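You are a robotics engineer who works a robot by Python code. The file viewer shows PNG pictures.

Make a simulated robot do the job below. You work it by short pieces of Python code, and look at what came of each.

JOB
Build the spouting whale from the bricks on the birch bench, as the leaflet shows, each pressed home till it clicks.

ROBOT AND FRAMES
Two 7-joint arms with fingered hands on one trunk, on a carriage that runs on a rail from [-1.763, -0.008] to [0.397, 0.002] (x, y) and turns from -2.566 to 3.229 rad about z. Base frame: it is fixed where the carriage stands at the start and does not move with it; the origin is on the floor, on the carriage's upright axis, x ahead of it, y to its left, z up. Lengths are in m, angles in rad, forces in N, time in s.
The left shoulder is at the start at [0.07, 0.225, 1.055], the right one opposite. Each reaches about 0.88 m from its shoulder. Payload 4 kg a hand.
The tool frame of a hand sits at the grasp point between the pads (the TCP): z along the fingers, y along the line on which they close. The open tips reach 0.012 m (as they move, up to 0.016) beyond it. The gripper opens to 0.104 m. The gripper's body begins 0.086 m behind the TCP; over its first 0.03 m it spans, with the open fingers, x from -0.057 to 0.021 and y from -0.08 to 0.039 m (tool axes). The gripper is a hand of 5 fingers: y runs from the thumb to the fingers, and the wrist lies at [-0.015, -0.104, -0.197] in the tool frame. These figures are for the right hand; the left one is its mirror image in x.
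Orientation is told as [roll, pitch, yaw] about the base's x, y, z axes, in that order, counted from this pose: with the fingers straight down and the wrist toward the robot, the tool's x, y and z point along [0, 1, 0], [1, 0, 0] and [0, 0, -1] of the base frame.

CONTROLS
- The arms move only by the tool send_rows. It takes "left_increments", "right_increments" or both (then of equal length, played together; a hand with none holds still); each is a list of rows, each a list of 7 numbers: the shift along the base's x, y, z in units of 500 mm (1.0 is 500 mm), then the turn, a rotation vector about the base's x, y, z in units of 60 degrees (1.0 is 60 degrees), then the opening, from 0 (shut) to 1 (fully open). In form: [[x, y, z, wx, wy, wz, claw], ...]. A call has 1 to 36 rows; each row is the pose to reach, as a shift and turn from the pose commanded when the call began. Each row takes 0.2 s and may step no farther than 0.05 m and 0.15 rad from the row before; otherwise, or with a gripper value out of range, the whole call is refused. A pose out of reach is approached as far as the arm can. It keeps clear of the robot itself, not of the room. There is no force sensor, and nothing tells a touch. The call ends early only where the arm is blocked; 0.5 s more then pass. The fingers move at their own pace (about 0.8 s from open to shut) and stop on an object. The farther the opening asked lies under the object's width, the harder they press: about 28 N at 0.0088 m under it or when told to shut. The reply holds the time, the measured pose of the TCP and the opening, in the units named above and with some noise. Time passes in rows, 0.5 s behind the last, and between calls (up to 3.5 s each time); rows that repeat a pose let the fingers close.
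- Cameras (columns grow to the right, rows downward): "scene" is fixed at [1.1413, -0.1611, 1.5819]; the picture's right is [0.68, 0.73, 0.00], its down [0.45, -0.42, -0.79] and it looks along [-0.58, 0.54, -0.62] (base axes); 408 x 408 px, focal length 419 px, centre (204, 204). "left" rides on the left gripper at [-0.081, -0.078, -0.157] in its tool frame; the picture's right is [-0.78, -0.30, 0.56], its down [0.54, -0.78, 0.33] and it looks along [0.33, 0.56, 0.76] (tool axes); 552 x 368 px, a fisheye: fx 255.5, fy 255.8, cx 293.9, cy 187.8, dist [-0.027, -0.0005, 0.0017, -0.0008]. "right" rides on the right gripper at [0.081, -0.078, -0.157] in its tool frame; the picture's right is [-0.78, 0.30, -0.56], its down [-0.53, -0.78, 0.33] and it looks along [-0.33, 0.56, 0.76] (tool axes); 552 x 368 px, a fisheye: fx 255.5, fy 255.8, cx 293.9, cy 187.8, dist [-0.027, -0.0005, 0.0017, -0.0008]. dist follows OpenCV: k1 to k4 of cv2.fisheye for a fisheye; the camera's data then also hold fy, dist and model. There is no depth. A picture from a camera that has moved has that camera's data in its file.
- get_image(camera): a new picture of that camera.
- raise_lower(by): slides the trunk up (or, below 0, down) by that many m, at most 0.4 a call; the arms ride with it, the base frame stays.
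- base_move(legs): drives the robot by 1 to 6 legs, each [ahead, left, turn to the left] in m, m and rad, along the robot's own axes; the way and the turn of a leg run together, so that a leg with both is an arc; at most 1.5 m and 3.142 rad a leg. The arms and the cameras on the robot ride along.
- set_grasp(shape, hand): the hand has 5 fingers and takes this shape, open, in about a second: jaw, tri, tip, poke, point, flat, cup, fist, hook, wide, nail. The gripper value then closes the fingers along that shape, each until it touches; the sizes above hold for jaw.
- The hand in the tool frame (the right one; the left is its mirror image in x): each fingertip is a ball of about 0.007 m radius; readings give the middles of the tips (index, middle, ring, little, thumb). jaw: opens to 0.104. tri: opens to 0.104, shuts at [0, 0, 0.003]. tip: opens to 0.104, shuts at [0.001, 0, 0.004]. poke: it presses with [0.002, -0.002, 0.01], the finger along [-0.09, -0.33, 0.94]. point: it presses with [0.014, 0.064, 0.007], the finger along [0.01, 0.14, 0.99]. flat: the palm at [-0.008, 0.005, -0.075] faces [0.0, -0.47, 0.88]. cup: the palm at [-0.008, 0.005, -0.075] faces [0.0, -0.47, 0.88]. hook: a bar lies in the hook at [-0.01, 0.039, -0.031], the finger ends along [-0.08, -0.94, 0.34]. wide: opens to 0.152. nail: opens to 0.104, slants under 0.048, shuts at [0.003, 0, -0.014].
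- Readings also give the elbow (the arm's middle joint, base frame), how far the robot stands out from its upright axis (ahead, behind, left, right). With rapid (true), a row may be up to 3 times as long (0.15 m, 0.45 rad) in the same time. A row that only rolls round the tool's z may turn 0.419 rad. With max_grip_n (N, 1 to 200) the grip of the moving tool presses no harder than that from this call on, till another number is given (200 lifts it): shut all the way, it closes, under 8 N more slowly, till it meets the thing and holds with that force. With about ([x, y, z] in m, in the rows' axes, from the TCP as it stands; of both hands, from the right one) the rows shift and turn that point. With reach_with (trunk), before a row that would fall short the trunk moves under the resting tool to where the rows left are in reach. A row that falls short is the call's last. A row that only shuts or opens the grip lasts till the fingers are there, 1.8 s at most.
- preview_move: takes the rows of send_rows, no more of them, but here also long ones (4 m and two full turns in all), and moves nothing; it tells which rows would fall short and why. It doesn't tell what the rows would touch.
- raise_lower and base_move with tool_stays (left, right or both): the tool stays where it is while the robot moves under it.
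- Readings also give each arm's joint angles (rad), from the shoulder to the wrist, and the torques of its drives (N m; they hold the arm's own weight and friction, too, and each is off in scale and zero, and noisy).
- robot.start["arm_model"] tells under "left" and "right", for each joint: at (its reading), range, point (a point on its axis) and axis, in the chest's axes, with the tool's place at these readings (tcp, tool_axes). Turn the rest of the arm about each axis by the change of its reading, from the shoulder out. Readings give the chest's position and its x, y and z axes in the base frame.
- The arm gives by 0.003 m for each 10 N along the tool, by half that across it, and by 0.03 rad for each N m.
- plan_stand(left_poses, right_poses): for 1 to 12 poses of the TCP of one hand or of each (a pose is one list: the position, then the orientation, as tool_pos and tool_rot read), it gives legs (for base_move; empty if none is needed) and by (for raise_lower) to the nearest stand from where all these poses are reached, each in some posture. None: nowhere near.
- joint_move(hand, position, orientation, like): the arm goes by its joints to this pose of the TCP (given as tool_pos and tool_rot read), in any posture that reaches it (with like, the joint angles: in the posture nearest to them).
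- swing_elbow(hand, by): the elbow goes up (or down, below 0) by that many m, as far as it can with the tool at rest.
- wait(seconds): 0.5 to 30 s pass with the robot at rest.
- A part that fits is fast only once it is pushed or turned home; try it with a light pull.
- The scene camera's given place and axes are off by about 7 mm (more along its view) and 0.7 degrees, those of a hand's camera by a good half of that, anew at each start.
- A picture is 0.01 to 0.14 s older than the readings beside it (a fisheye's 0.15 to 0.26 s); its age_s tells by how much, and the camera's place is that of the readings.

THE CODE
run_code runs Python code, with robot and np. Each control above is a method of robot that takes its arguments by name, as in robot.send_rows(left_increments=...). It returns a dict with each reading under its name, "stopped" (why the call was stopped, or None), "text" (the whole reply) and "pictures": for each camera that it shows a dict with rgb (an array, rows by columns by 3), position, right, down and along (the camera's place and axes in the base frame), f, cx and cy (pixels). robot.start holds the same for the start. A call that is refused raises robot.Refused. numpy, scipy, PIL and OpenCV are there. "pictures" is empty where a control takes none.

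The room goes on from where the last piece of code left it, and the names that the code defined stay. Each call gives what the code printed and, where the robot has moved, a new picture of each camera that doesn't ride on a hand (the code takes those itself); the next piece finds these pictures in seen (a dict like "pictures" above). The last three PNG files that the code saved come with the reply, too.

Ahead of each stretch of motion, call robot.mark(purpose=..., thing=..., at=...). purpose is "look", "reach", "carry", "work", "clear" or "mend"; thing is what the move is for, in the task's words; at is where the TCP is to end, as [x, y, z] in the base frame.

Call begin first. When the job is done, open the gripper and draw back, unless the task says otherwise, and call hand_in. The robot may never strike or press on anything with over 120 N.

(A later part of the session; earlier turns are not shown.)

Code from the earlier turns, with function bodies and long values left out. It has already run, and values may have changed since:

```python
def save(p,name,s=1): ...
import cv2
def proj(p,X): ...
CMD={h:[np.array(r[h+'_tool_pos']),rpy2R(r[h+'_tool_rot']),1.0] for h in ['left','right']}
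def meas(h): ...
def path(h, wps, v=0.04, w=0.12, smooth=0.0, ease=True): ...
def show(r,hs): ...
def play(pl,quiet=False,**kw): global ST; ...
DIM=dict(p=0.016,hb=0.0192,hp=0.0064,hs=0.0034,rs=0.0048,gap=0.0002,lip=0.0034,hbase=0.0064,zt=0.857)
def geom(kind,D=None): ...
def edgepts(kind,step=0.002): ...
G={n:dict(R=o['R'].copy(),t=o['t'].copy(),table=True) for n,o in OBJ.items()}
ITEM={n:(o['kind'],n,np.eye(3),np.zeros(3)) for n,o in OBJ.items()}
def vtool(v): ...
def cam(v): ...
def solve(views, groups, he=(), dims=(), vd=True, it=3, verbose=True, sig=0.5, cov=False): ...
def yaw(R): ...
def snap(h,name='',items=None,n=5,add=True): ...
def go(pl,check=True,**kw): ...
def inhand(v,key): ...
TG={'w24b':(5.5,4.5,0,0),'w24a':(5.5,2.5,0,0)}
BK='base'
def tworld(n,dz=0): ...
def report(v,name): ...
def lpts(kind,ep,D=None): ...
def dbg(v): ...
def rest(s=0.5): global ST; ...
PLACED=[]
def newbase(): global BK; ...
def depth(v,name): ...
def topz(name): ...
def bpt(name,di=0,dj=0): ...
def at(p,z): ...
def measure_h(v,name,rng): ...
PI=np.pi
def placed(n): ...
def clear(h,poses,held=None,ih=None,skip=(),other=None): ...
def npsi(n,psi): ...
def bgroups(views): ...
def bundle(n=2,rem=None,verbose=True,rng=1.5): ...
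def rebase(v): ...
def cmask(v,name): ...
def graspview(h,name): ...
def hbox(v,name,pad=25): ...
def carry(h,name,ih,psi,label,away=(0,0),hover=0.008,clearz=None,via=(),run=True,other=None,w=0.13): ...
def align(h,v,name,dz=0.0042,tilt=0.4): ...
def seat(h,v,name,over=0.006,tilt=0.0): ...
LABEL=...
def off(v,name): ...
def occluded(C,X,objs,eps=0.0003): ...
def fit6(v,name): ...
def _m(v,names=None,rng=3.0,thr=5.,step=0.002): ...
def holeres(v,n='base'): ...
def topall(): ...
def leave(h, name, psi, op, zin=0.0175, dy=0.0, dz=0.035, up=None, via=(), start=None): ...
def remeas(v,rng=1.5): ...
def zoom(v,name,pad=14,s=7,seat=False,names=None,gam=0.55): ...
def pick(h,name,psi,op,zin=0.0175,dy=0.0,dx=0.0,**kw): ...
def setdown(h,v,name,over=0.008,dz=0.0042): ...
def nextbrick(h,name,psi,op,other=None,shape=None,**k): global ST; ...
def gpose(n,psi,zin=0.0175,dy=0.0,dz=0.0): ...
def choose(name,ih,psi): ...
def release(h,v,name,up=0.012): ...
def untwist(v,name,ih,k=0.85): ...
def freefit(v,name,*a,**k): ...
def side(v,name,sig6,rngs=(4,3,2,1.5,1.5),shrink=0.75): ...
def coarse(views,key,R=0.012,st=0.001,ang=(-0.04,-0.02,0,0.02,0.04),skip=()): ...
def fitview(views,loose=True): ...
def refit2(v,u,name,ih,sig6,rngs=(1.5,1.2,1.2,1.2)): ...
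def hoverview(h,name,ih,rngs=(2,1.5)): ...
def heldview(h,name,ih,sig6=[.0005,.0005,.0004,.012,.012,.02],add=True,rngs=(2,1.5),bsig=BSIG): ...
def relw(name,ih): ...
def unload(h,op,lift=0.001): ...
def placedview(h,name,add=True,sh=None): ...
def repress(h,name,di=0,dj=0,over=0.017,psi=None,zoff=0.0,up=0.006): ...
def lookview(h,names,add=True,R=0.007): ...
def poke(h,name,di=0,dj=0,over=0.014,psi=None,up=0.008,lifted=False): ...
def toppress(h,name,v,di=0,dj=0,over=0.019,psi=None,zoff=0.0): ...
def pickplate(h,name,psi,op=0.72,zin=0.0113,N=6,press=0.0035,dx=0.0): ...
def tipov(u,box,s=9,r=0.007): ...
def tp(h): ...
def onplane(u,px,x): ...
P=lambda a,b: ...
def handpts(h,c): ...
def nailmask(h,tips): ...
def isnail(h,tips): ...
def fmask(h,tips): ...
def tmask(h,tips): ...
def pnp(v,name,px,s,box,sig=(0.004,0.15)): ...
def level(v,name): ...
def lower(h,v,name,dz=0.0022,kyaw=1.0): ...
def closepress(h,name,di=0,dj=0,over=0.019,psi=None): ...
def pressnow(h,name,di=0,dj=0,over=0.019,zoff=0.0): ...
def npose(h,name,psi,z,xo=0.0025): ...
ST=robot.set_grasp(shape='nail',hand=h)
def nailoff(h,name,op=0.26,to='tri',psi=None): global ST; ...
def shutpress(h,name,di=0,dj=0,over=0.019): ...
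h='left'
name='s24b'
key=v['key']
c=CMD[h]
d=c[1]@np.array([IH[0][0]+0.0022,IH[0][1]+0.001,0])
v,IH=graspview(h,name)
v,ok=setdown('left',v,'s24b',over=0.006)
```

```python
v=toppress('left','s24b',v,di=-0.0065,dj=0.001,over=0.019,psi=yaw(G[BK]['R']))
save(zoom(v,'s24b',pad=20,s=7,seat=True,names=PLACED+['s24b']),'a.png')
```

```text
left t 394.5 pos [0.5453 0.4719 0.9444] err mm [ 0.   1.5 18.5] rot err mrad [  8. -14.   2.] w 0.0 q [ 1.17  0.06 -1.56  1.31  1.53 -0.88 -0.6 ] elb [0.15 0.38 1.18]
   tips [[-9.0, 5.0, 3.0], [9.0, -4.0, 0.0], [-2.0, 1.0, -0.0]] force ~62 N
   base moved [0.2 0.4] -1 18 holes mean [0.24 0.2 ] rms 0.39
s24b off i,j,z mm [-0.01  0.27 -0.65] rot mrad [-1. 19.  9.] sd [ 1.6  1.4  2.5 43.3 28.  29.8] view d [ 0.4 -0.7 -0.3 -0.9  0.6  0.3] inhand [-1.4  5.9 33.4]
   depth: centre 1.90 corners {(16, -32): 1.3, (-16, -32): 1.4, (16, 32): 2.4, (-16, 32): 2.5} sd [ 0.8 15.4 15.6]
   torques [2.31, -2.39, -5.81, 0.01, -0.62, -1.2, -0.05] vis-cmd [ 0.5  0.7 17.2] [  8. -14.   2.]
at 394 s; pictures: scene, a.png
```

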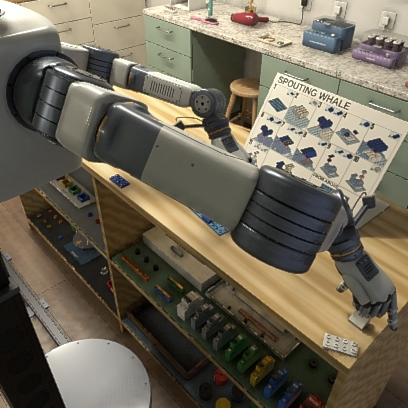

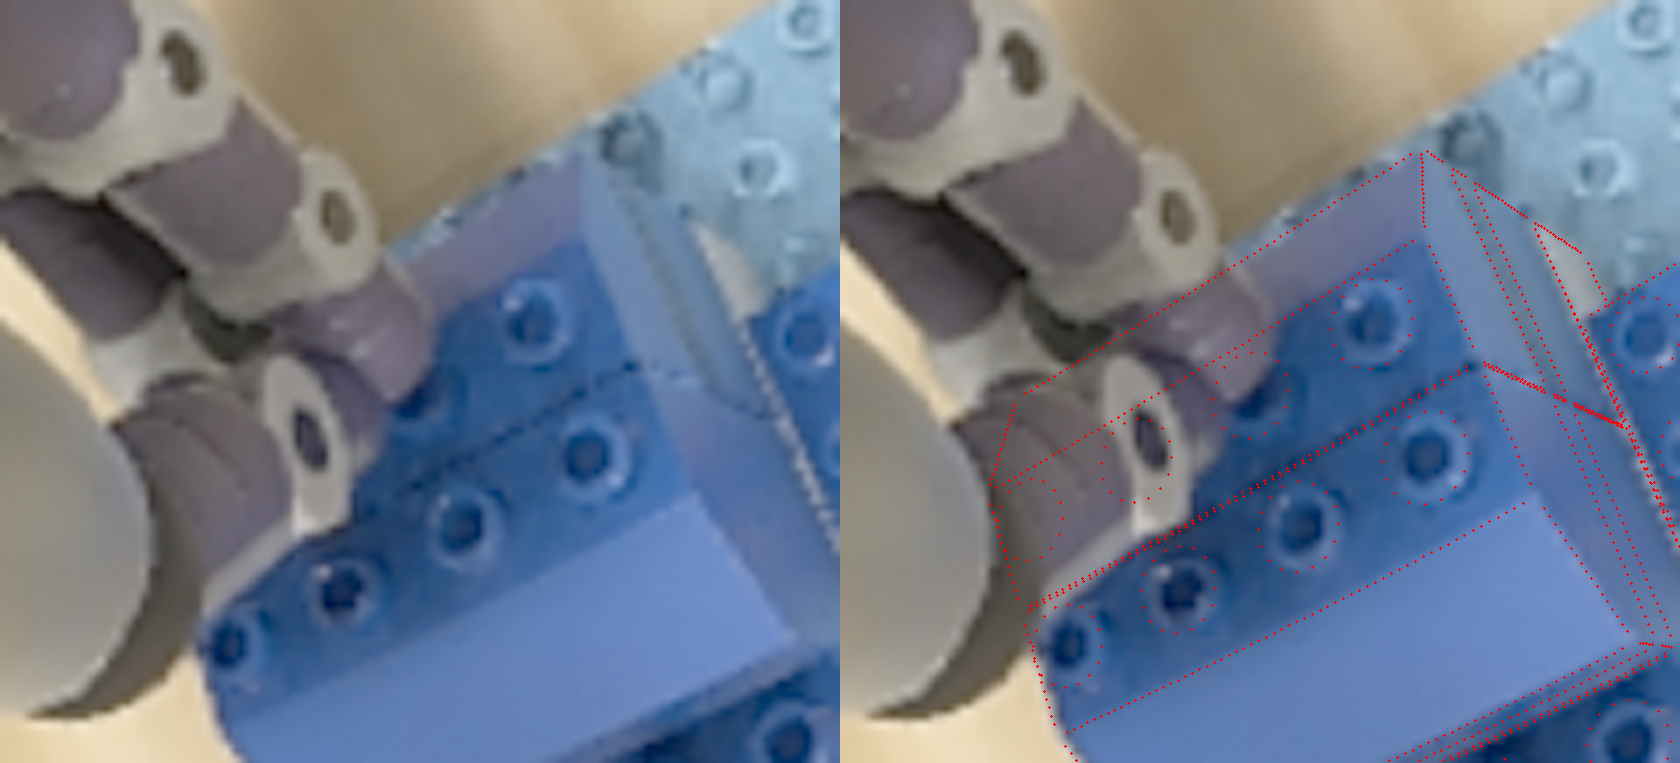

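```python
def cmpseat(v,name,center,wh=(30,38),s=10,gam=0.6,dzs=(0,0.0027),names=None):
    u0=proj(cam(v),center); b=[int(u0[0]-wh[0]),int(u0[1]-wh[1]),int(u0[0]+wh[0]),int(u0[1]+wh[1])]
    a=cv2.resize(v['pic']['rgb'][b[1]:b[3],b[0]:b[2]],None,fx=s,fy=s,interpolation=cv2.INTER_CUBIC).astype(float)
    lo,hi=np.percentile(a,1),np.percentile(a,99); a=(255*np.clip((a-lo)/(hi-lo),0,1)**gam).astype(np.uint8)
    out=[a]; sv=TG[name]
    for dz in dzs:
        TG[name]=(sv[0],sv[1],sv[2]+dz,sv[3]); Rw,tw=tworld(name); o=a.copy(); k=ITEM[name][0]
        ep=edgepts(k,0.0015); x,_=lpts(k,ep); PL=geom(k)[2]; cl=(cam(v)['position']-tw)@Rw
        nf=((np.abs(x@PL[:,:3].T-PL[:,3])<1e-6)&(PL[:,:3]@cl>PL[:,3])).sum(1); x=x[nf>0]
        st=geom(k)[3]+[0,0,DIM['hs']]; an=np.linspace(0,2*PI,14,endpoint=False); x=np.vstack([x]+[q+DIM['ri']*np.c_[np.cos(an),np.sin(an),0*an] for q in st])
        for q in (proj(cam(v),x@Rw.T+tw)-b[:2]+0.5)*s: cv2.circle(o,tuple(np.round(q).astype(int)),1,(255,0,0),-1)
        out.append(o)
    TG[name]=sv; return np.hstack(out)
save(cmpseat(v,'s24b',bpt('s24b',-0.004,-0.028)+[0,0,0.008]),'a.png')
```

```text
at 394 s; pictures: a.png
```

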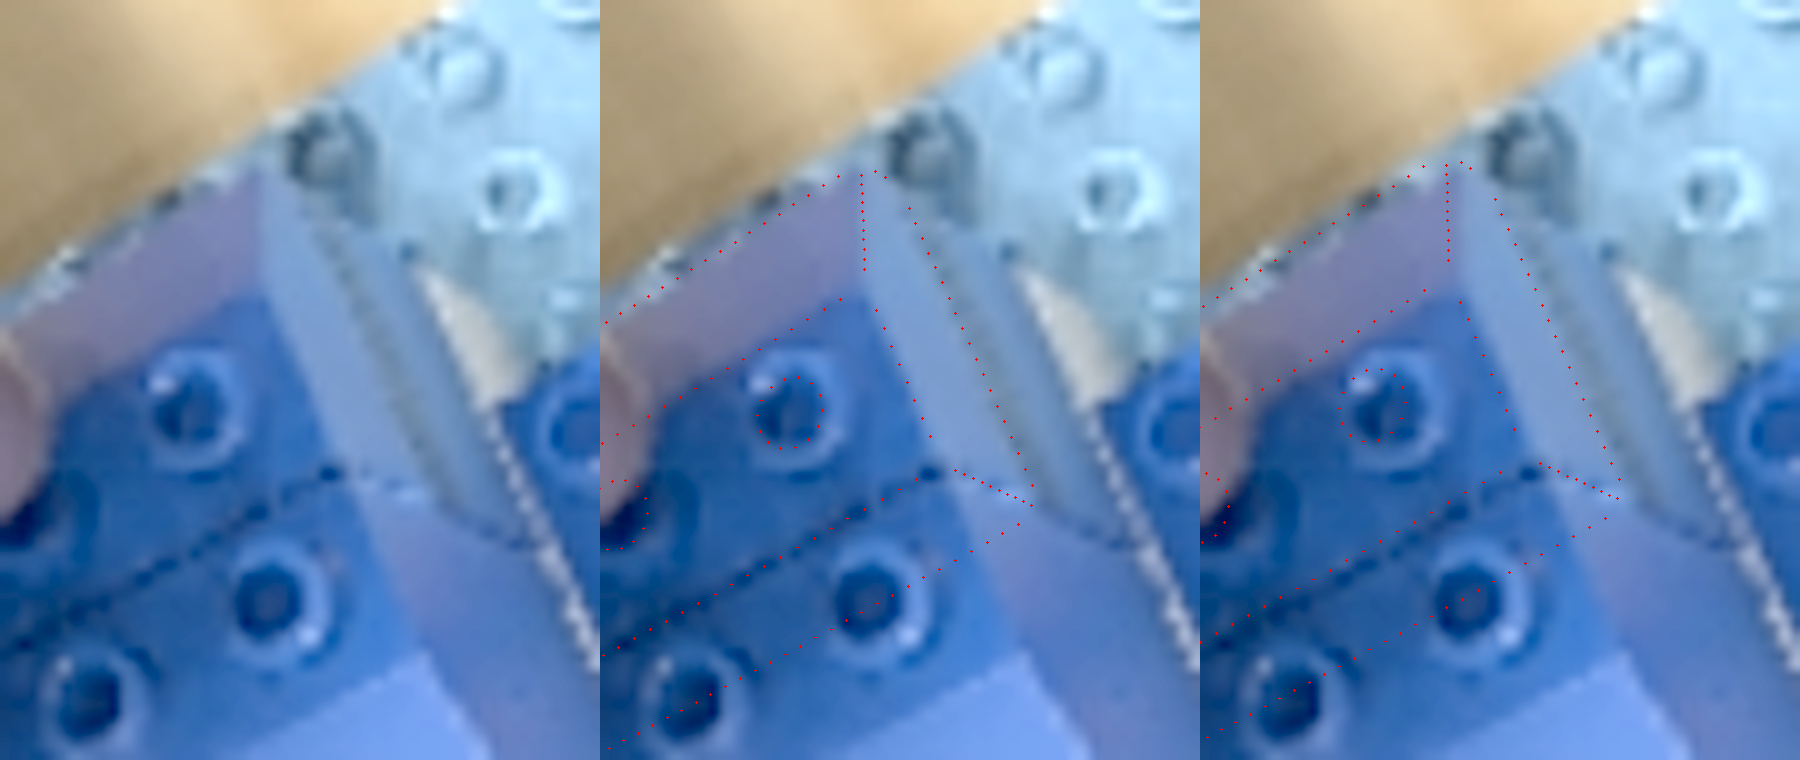

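```python
placed('s24b')
vl=nextbrick('left','b22c',0.34,0.46)
if vl:
    save(vl['pic']['rgb'],'b.png'); save(zoom(vl,'base',pad=14,s=4,names=PLACED+['base']),'c.png')
```

```text
left 13 rows, clearance mm: [('s24b', np.float64(6.3), 0), ('s24c', np.float64(6.8), 0), ('b22c', np.float64(21.4), 11), ('kp', np.float64(25.5), 0)] other 237
left t 398.2 pos [0.2547 0.6532 0.9115] err mm [ 2.  -0.3 -0.1] rot err mrad [ 1. -7. -2.] w 0.0462 q [ 1.12  0.43 -1.34  0.95  1.77 -0.94 -1.  ] elb [0.03 0.34 1.18]
view d [ 0.1 -0.4  0.1 -0.8 -0.3 -0.3] base moved [-0.2 -1.2] -2 no holes {'b22c': ([-0.1, -0.4], 7)}
at 398 s; pictures: scene, b.png, c.png
```

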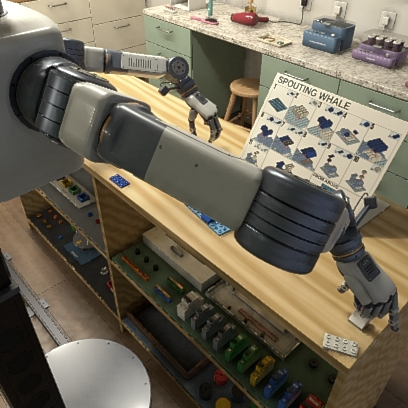

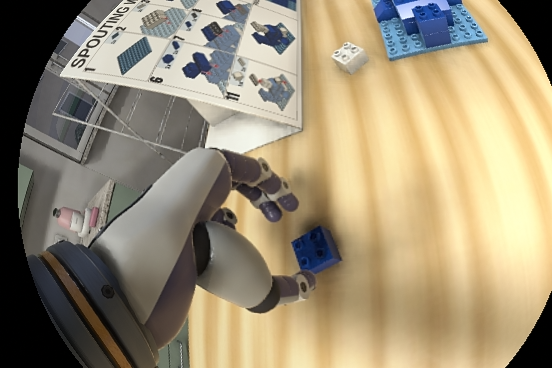

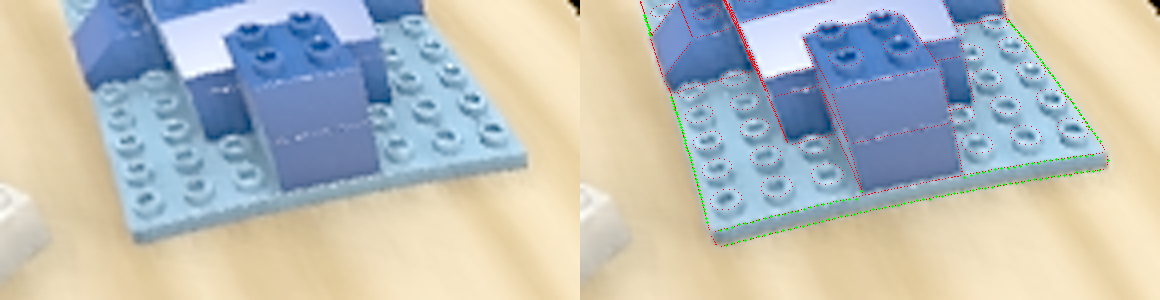

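```python
v,IH=pick('left','b22c',0.34,0.46,zin=0.0175)
if v:
    save(zoom(v,'b22c'),'a.png')
    v=carry('left','b22c',IH,-0.12,LABEL['b22c'],clearz=0.066)
    if v: save(zoom(v,'b22c',pad=30,s=6,names=PLACED+['b22c','base']),'b.png')
```

```text
left 5 rows, clearance mm: [('table', np.float64(5.5), 4), ('b22c', np.float64(6.8), 2), ('w22b', np.float64(160.2), 4), ('base', np.float64(185.4), 4)] other 578
left t 401.0 pos [0.2507 0.6549 0.8759] err mm [-1.9  1.8 -0.7] rot err mrad [1. 3. 8.] w 0.0227 q [ 1.09  0.39 -1.36  0.86  1.8  -0.89 -1.06] elb [0.04 0.35 1.17]
b22c moved [-1.5 -1.   0. ] [ 1. -0. -7.] inhand [-2.  -1.3 17.1] view d [ 0.4 -0.  -0.2 -0.3 -0.3  0.1] tips [[-10.0, 19.0, 3.0], [8.0, 20.0, 4.0], [0.0, -21.0, 3.0]]
left 12 rows, clearance mm: [('b22a', np.float64(3.6), 10), ('s24a', np.float64(3.6), 10), ('table', np.float64(8.6), 0), ('s24c', np.float64(8.9), 10)] other 325
left t 404.1 pos [0.4568 0.4831 0.9314] err mm [-1.1  2.1  2.4] rot err mrad [-3.  4.  1.] w 0.0222 q [ 1.15  0.28 -1.54  1.44  1.57 -0.9  -0.69] elb [0.07 0.36 1.18]
   base moved [-0.3  0.4] -1 14 holes mean [0.38 0.12] rms 0.64 | held 3 holes mean [0.27 0.19] rms 0.39
b22c off i,j,z mm [-0.47  1.4   8.81] rot mrad [-3.  4.  8.] sd [ 0.5  0.7  0.4 11.8 13.1 17.4] view d [-0.1  0.2 -0.7 -0.3  1.  -1.2] inhand [-2.4 -1.2 17.2]
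   torques [18.07, -1.82, 7.6, 3.38, 0.37, 0.51, 0.08] vis-cmd [-0.7  2.3  0.9] [-2.  4. -1.]
at 404 s; pictures: scene, a.png, b.png
```

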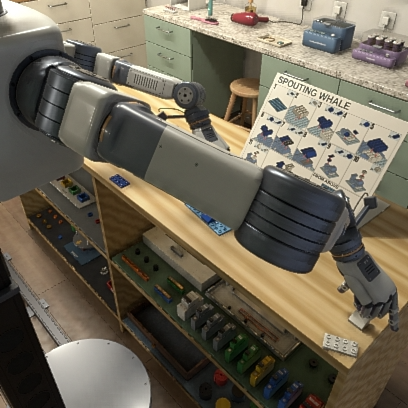

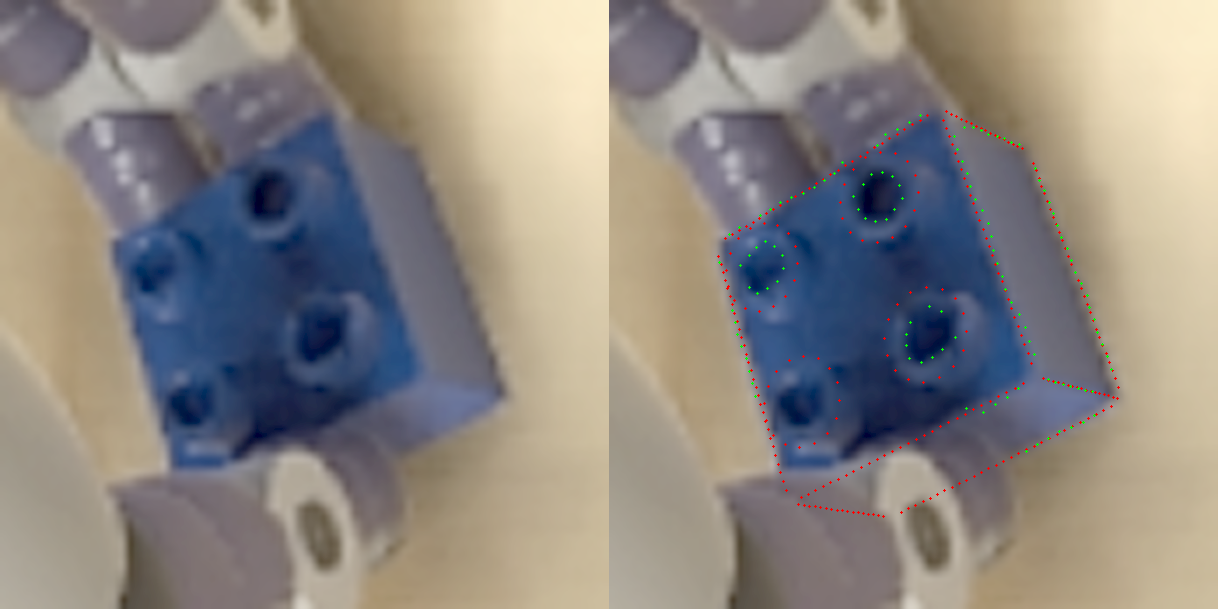

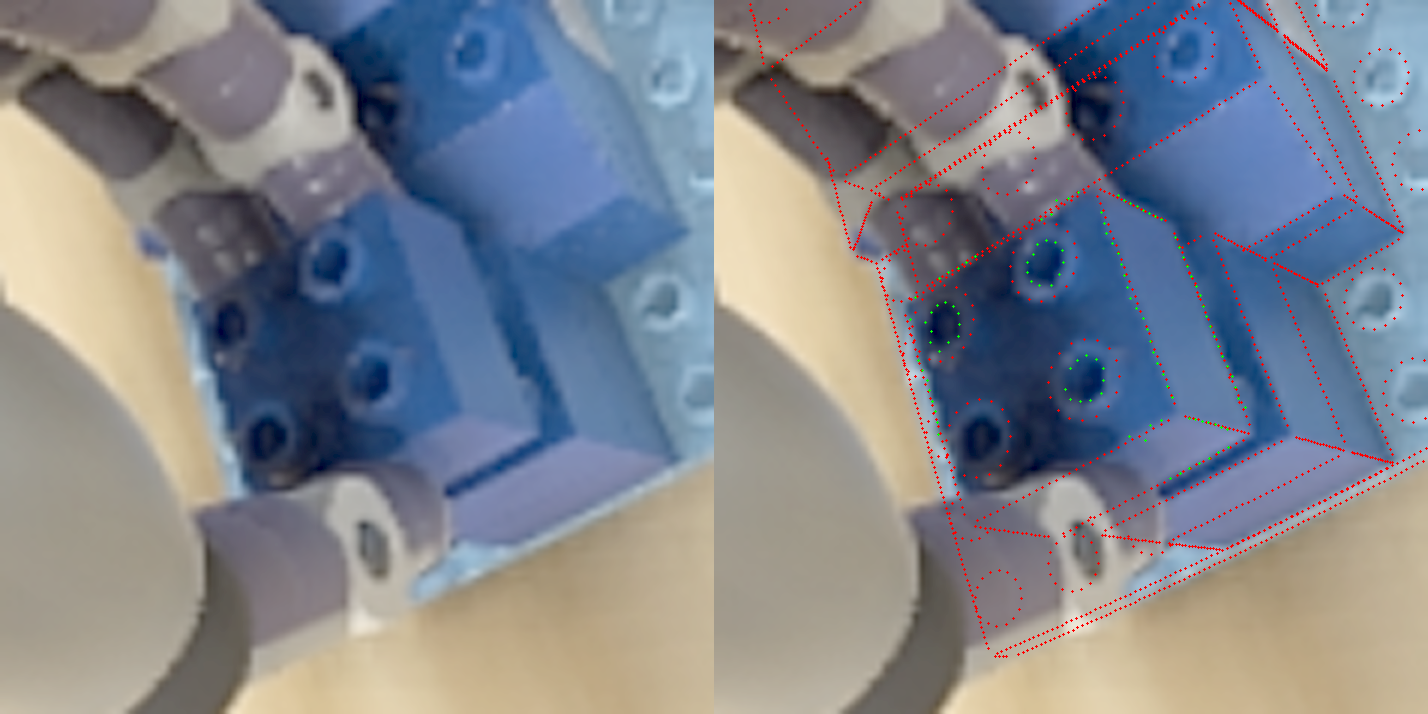

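```python
v,ok=setdown('left',v,'b22c',over=0.0105)
print(ok)
save(zoom(v,'b22c',pad=30,s=6,seat=True,names=PLACED+['b22c','base']),'a.png')
```

```text
base moved [ 0.4 -0.2] 1 14 holes mean [0.23 0.21] rms 0.53 | held 2 holes mean [0.38 0.27] rms 0.52
b22c off i,j,z mm [ 0.3  -2.19  4.49] rot mrad [-4.  4.  1.] sd [ 0.6  0.7  0.4 12.8 13.4 23.8] view d [-0.2  0.2 -0.2 -0.9 -0.   0. ] inhand [-2.4 -1.1 17.2]
   torques [18.44, -1.8, 7.58, 3.33, 0.35, 0.5, 0.08] vis-cmd [ 0.4 -2.5  0.3] [-1.  2. -1.]
   base moved [-0.6  0.9] -4 13 holes mean [0.28 0.22] rms 0.67 | held 3 holes mean [0.31 0.38] rms 0.55
b22c off i,j,z mm [0.26 0.41 3.52] rot mrad [ 1. -1.  2.] sd [ 0.5  0.6  0.4 12.2 13.2 17.7] view d [ 0.  -0.3  0.4 -1.1  0.6 -1. ] inhand [-2.3 -1.  17.3]
   torques [18.52, -1.66, 7.51, 3.16, 0.35, 0.6, 0.08] vis-cmd [-0.5  1.4 -0.6] [ 4. -4.  0.]
left t 408.2 pos [0.4579 0.483  0.9183] err mm [0.8 0.5 7.6] rot err mrad [ 5. -5.  2.] w 0.0227 q [ 1.12  0.27 -1.54  1.42  1.57 -0.89 -0.73] elb [0.08 0.36 1.17]
   base moved [ 0.1 -0.5] 1 14 holes mean [0.33 0.23] rms 0.60 | held 1 holes mean [0.48 0.38] rms 0.61
b22c off i,j,z mm [ 0.76  0.76 -1.19] rot mrad [ 1. -6.  2.] sd [ 0.8  0.7  1.  20.1 22.8 20.4] view d [-0.6 -0.5  0.4 -1.8  0.3 -0.3] inhand [-2.  -0.9 16.8]
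   torques [11.59, -0.55, 1.75, 0.59, -0.67, 0.07, -0.12] vis-cmd [ 0.8 -0.2  8.8] [ 4. -6.  2.]
   depth: centre -0.15 corners {(-16, -16): 0.1, (-16, 16): -0.3, (16, -16): 0.0, (16, 16): -0.4} sd [ 0.4 14.9 18. ]
True
at 408 s; pictures: scene, a.png
```

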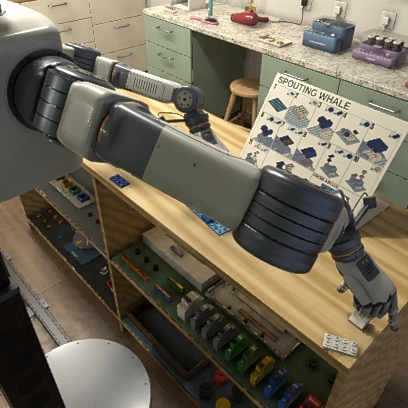

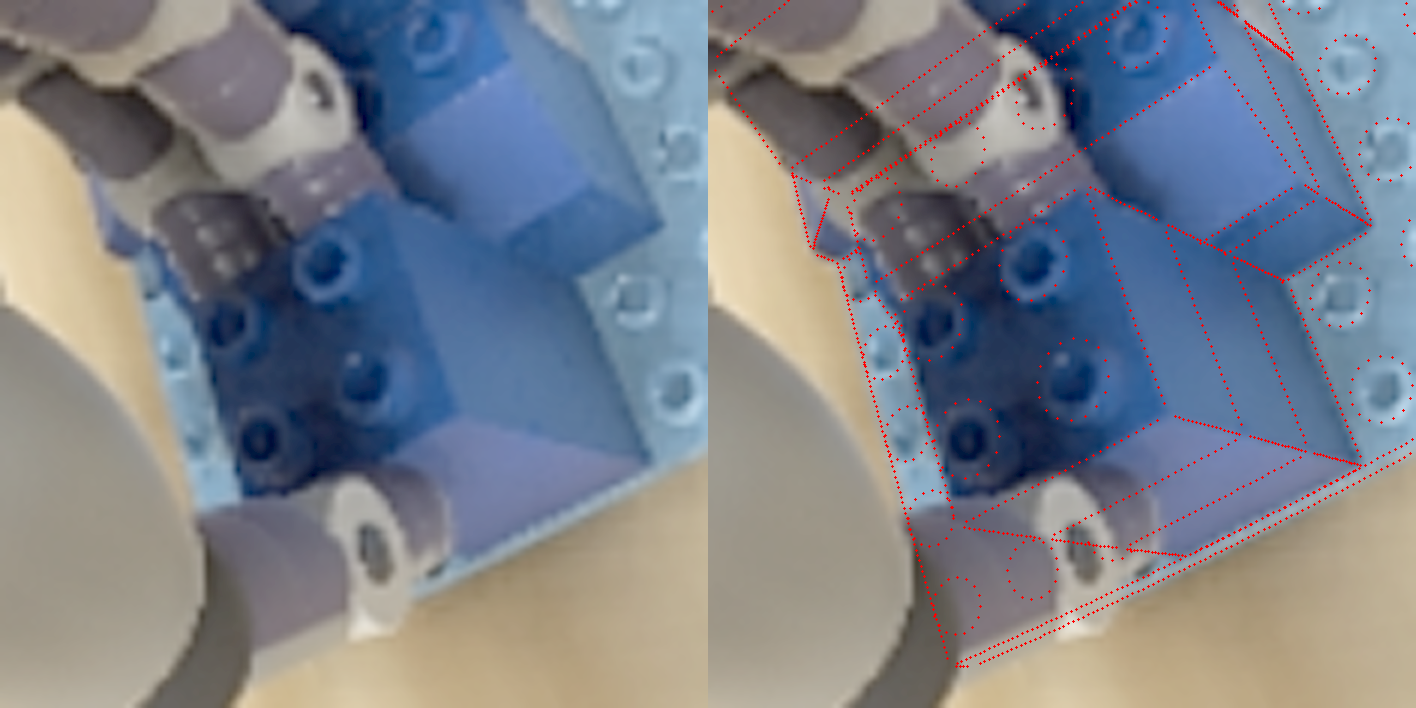

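```python
h='left'; name='bp_a'
st=release('left',v,'b22c')
robot.mark(purpose="clear",thing=LABEL['b22c'],at=list(st[-1][0]))
vl=nextbrick('left','bp_a',1.57,0.9,start=st,zin=0.0115,dz=0.032,shape='nail')
if vl: save(vl['pic']['rgb'],'b.png')
```

```text
left 19 rows, clearance mm: [('b22c', np.float64(2.6), 0), ('s24c', np.float64(11.1), 0), ('s24a', np.float64(14.8), 0), ('b22a', np.float64(17.4), 0)] other 325
[[-0.0004, 0.0568, 0.0032], [0.0093, -0.003, -0.0458], [0.0244, -0.0071, -0.0546], [0.0363, -0.0089, -0.0619], [0.0, -0.0601, 0.0017]]
left t 414.9 pos [0.2231 0.3446 0.9002] err mm [ 0.7 -2.  -2.4] rot err mrad [ 4.  2. -2.] w 0.0974 q [ 0.65  0.93 -1.54  2.38  0.03 -1.42  1.51] elb [-0.11  0.18  1.14]
view d [-0.3  0.8  0.6  0.2 -0.5  0.5] base moved [ 1.5 -0.1] -1 1 holes mean [-0.14  0.29] rms 0.33 {'bp_a': ([0.2, -0.3], 1)}
at 415 s; pictures: scene, b.png
```

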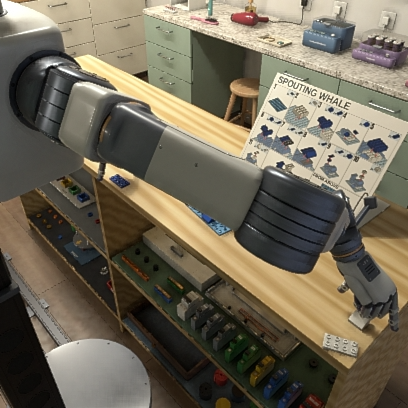

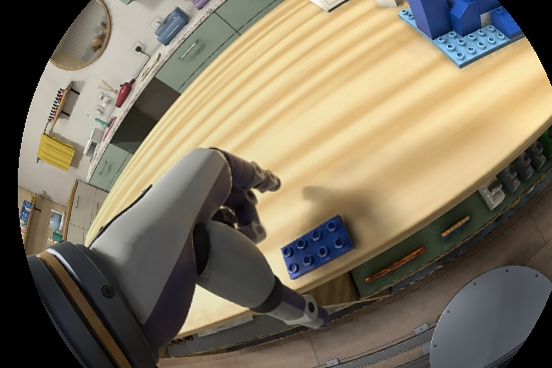

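```python
def studpick(h,name,psi,op=0.34):
    c=CMD[h]; p,R=npose(h,name,psi,0.016); z0=c[0][2]
    pl=[(at(c[0]+s*(p-c[0]),z0+s*s*(p[2]-z0)),R,o) for s,o in ((0.2,0.7),(0.4,0.45),(0.6,op),(0.75,op),(0.9,op),(1,op),(1,op))]
    if not go({h:pl},quiet=True): return None,None
    rest(); tp(h)
    if abs(ST[h+'_gripper_width']-0.104*op)>0.004 or ST[h+'_fingertips'][0][2]>-0.011: print('pinch not ready'); return None,None
    u=lookview(h,[name],add=False)
    p,R=npose(h,name,psi,0.0002); pl=path(h,[(p,R,op,0.007)])+[(p,R,op)]
    if not go({h:pl}): return None,None
    u=snap(h,add=False); e=R.T@(vtool(u)[0]-p); print('  arrival error in tool axes',np.round(e*1000,1))
    if abs(e[0])>0.002 or abs(e[2])>0.0013:
        CMD[h][0]=vtool(u)[0].copy(); play({h:[(p,R,op)]*2})
    play({h:[(p,R,0.0)]*2},max_grip_n=5,quiet=True); tp(h); rest(); tp(h)
    v,ih=graspview(h,name); dbg(v); return v,ih
v,IH=studpick('left','bp_a',1.57)
if v: save(zoom(v,'bp_a'),'a.png')
```

```text
t 419.8 w 0.0347 [[-2.1, 23.7, -12.4], [9.6, -4.2, -46.6], [-3.0, -26.5, -15.8]] z 0.8768
view d [-0.1  0.3 -0.3 -0.3 -0.1  0.1] base moved [-0.4 -0.7] -1 1 holes mean [0.06 0.46] rms 0.47 {'bp_a': ([0.5, -0.5], 0)}
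left t 420.7 pos [0.2217 0.3468 0.8591] err mm [ 1.1  1.6 -0.2] rot err mrad [-1. -5. -4.] w 0.0347 q [ 0.61  0.91 -1.58  2.26 -0.04 -1.32  1.56] elb [-0.1   0.18  1.13]
  arrival error in tool axes [-0.9  1.4 -0.2]
  t 422.6 w 0.0170 [[-3.4, 13.5, -13.8], [9.1, -3.9, -53.4], [-1.7, -18.1, -15.5]] z 0.8596
  t 423.1 w 0.0161 [[-3.4, 13.5, -13.8], [8.7, -3.6, -55.9], [-2.6, -17.1, -15.1]] z 0.8599
bp_a moved [ 1.5 -0.8  0. ] [0. 1. 3.] inhand [-3.  -2.2  0.8] view d [-0.1  0.1 -0.  -0.2  0.1  0.1] tips [[-3.0, 14.0, -14.0], [9.0, -4.0, -56.0], [-3.0, -17.0, -15.0]]
   torques [8.07, 4.1, 3.77, 4.76, -0.46, 0.05, 0.06] vis-cmd [1.  0.9 0.5] [-1. -5. -5.]
at 423 s; pictures: scene, a.png
```

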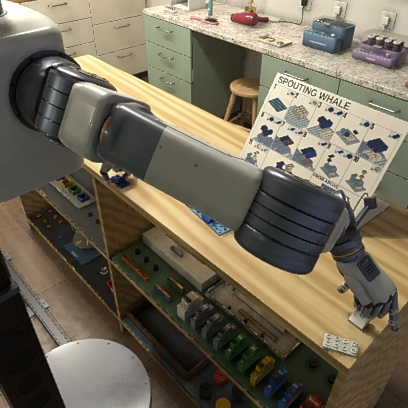

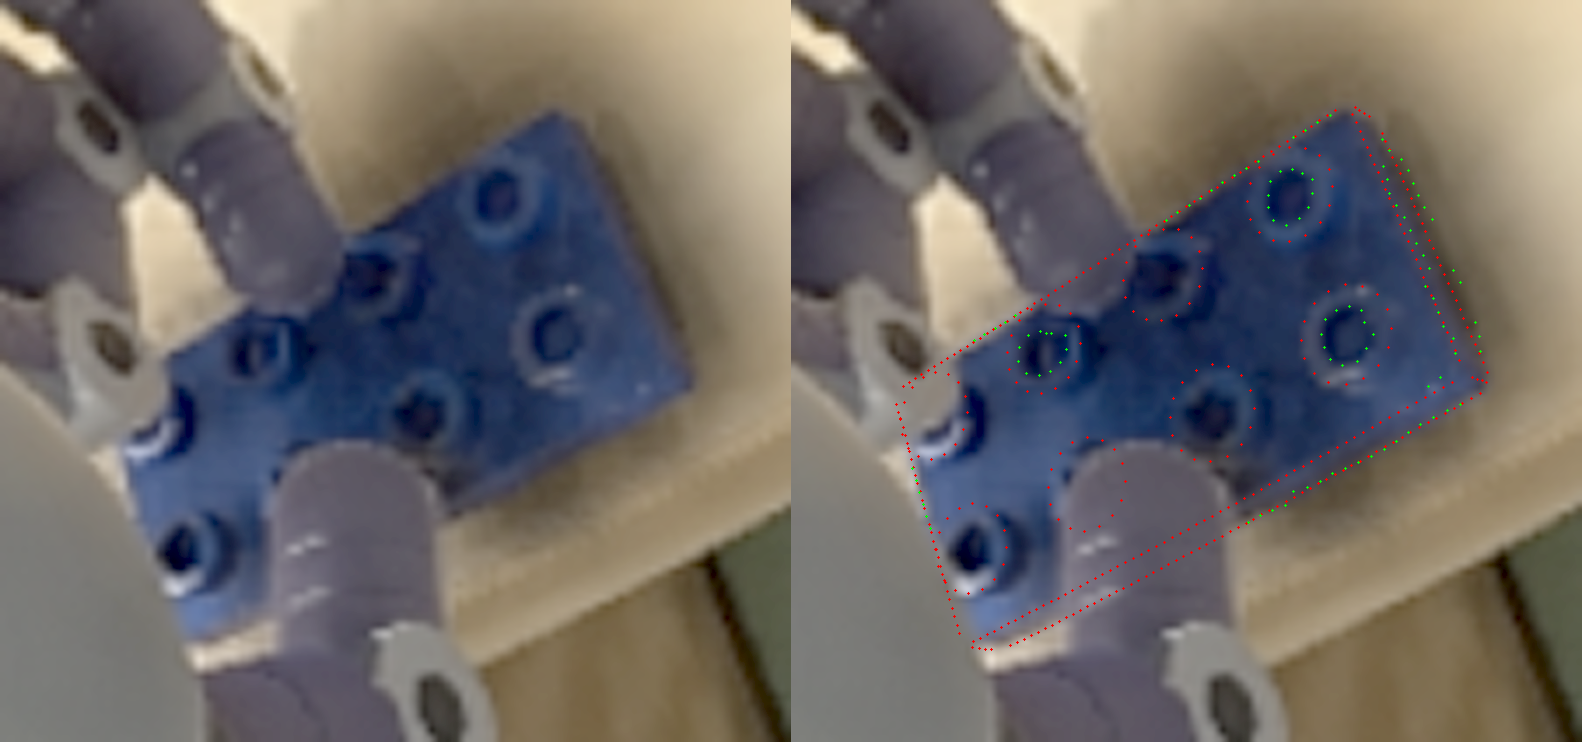

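```python
def studlift(h,name):
    robot.mark(purpose="carry",thing=LABEL[name],at=list(tworld(name)[1]+[0,0,0.001]))
    c=CMD[h]; play({h:[(c[0]+[0,0,d],c[1],0.0) for d in (0.005,0.012,0.02)]},quiet=True); tp(h)
    t=np.array(ST[h+'_fingertips']); return 0.028<t[0][1]-t[4][1]<0.036
if studlift(h,name):
    IH=(IH[0]+[0,0,0.0003],IH[1])
    v=carry('left','bp_a',IH,-0.12,LABEL['bp_a'],hover=0.0085,clearz=0.086)
    if v: tp(h); save(zoom(v,'bp_a',pad=30,s=5,names=PLACED+['bp_a','base']),'a.png'); save(zoom(v,'bp_a'),'b.png')
```

```text
t 424.1 w 0.0170 [[-3.4, 13.5, -13.8], [9.9, -2.9, -53.7], [-2.8, -18.8, -16.0]] z 0.8795
left 18 rows, clearance mm: [('b22c', np.float64(4.1), 16), ('s24c', np.float64(13.3), 16), ('b22a', np.float64(23.3), 16), ('s24a', np.float64(23.3), 16)] other 322
left t 428.7 pos [0.4595 0.4831 0.9317] err mm [-0.4  1.6 -0.9] rot err mrad [ 1. -4.  1.] w 0.0165 q [ 1.22  0.26 -1.64  1.43  1.68 -0.84 -0.74] elb [0.08 0.37 1.2 ]
   base moved [-0.   1.4] 5 12 holes mean [0.25 0.16] rms 0.56 | held 3 holes mean [0.18 0.56] rms 0.64
bp_a off i,j,z mm [0.43 0.04 8.26] rot mrad [ -7.  -8. -19.] sd [ 0.7  0.7  0.4 11.5 12.5 10.7] view d [ 0.9 -0.8  0.2  0.2  1.5  0.2] inhand [-2.5 -2.9  1.2]
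   torques [18.37, -1.24, 7.75, 2.83, 0.33, 0.53, 0.1] vis-cmd [ 1.   0.5 -0.1] [ 3. -1. -1.]
  t 428.7 w 0.0165 [[-3.7, 13.1, -14.6], [9.9, -2.9, -53.7], [-2.5, -18.1, -14.9]] z 0.9317
at 429 s; pictures: scene, a.png, b.png
```

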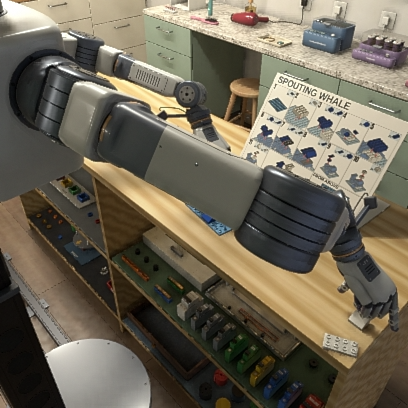

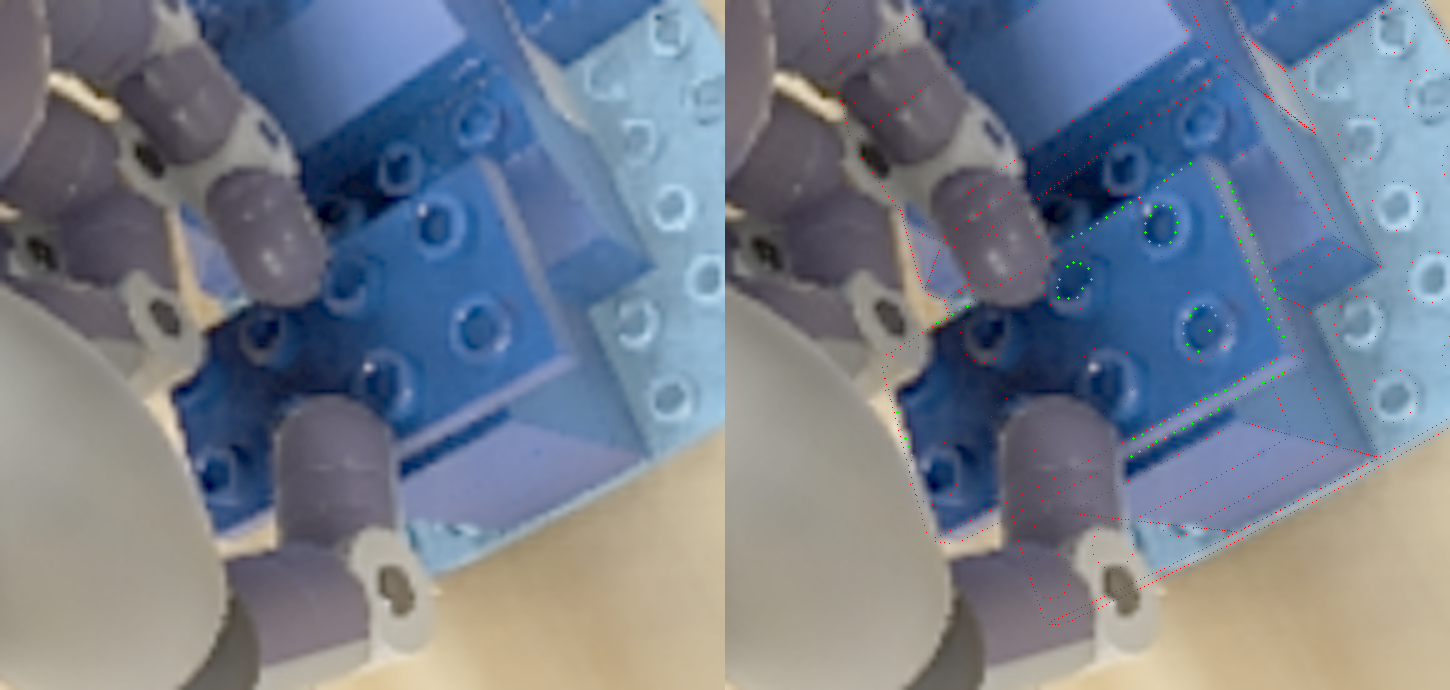

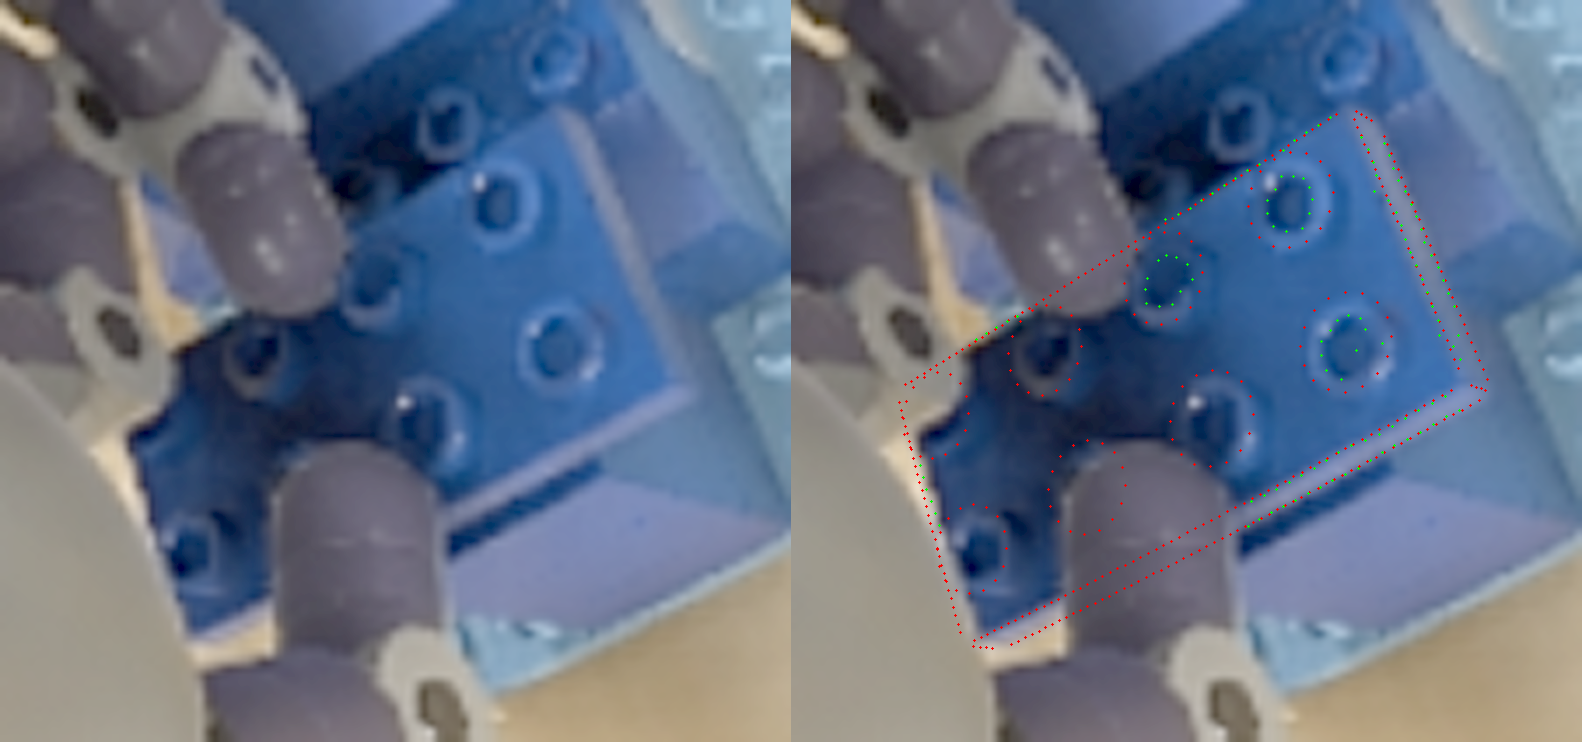

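```python
v=lower('left',v,'bp_a',dz=0.0012,kyaw=1.0)
save(zoom(v,'bp_a',pad=14,s=7,names=PLACED+['bp_a']),'a.png')
```

```text
t 430.2 w 0.0153 [[-3.3, 13.9, -14.5], [8.8, -3.4, -55.3], [-2.2, -17.7, -13.6]] z 0.9284
   base moved [-1.  -0.5] 4 13 holes mean [0.31 0.19] rms 0.62 | held 3 holes mean [0.64 0.59] rms 0.93
bp_a off i,j,z mm [0.11 0.09 2.92] rot mrad [ 4.  7. -1.] sd [ 0.8  0.7  0.7 13.6 19.7  9.9] view d [-0.7 -0.5 -0.3 -0.7  0.7  0.4] inhand [-1.9 -2.2  1.5]
   torques [17.24, -1.4, 6.45, 2.73, 0.25, 0.41, 0.09] vis-cmd [-1.7 -1.2  2.1] [-2.  3. -6.]
at 430 s; pictures: scene, a.png
```

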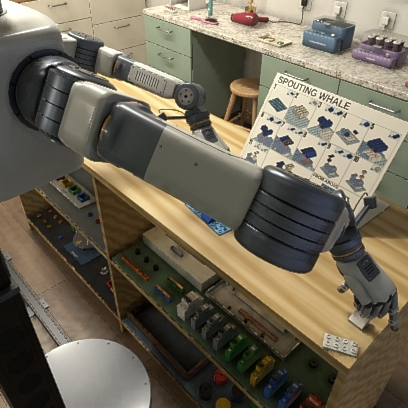

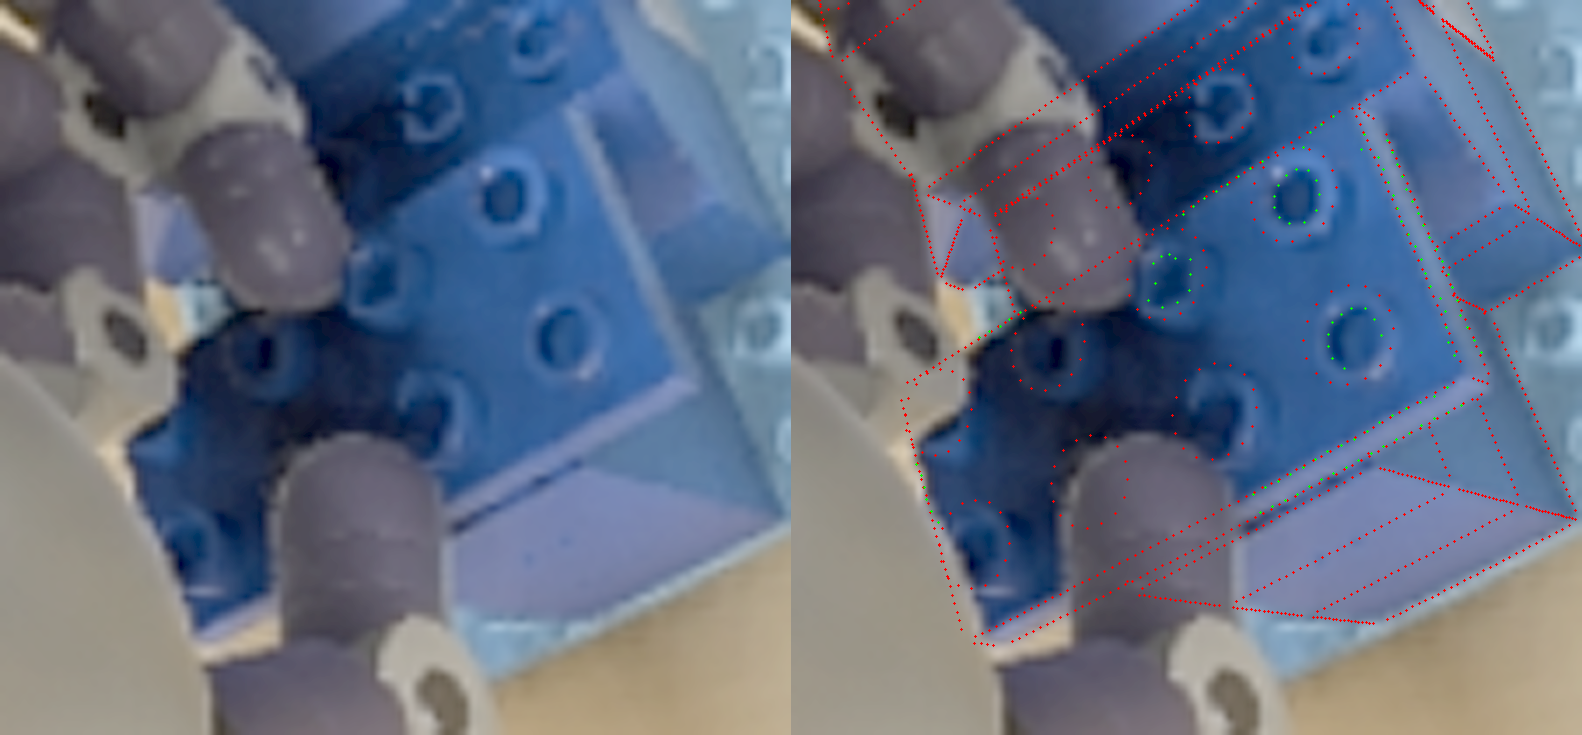

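```python
def nailpress(h,v,name,d=0.0115):
    ih=inhand(v,v['key']); c=CMD[h]
    robot.mark(purpose="work",thing=LABEL[name],at=list(meas(h)[0]-[0,0,0.0027]))
    play({h:[(c[0]-[0,0,x],c[1],0) for x in np.linspace(d/3,d,3)]},quiet=True); rest(); show(ST,[h]); tp(h)
    u=heldview(h,name,ih,sig6=[.002,.002,.003,.04,.04,.04],rngs=(3,2)); report(u,name); dbg(u); u['z']=depth(u,name); return u
v=nailpress('left',v,'bp_a')
save(zoom(v,'bp_a',pad=14,s=7,seat=True,names=PLACED+['bp_a']),'a.png')
```

```text
left t 431.6 pos [0.4595 0.4829 0.9219] err mm [-1.   0.8  8. ] rot err mrad [ 1. -4. -6.] w 0.0171 q [ 1.2   0.26 -1.64  1.41  1.67 -0.83 -0.74] elb [0.08 0.37 1.2 ]
  t 431.6 w 0.0171 [[-3.3, 13.9, -14.5], [9.1, -3.7, -56.7], [-1.4, -17.9, -14.7]] z 0.9219
   base moved [0.3 0.9] 0 14 holes mean [0.19 0.13] rms 0.37 | held 3 holes mean [0.45 0.4 ] rms 0.64
bp_a off i,j,z mm [ 0.87  0.62 -1.62] rot mrad [ 3. -7.  9.] sd [ 1.1  0.9  1.1 14.9 20.8 11.3] view d [-0.2 -0.7  0.3 -1.   1.1 -1.8] inhand [-1.7 -1.4  1.2]
   torques [11.85, -1.44, 2.02, 1.0, -0.45, 0.22, -0.06] vis-cmd [-1.4  0.   8.7] [ 1. -2. -7.]
   depth: centre -0.06 corners {(-16, 32): -0.3, (16, 32): -0.7, (-16, -32): 0.6, (16, -32): 0.2} sd [ 0.3  9.4 12.3]
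at 432 s; pictures: scene, a.png
```

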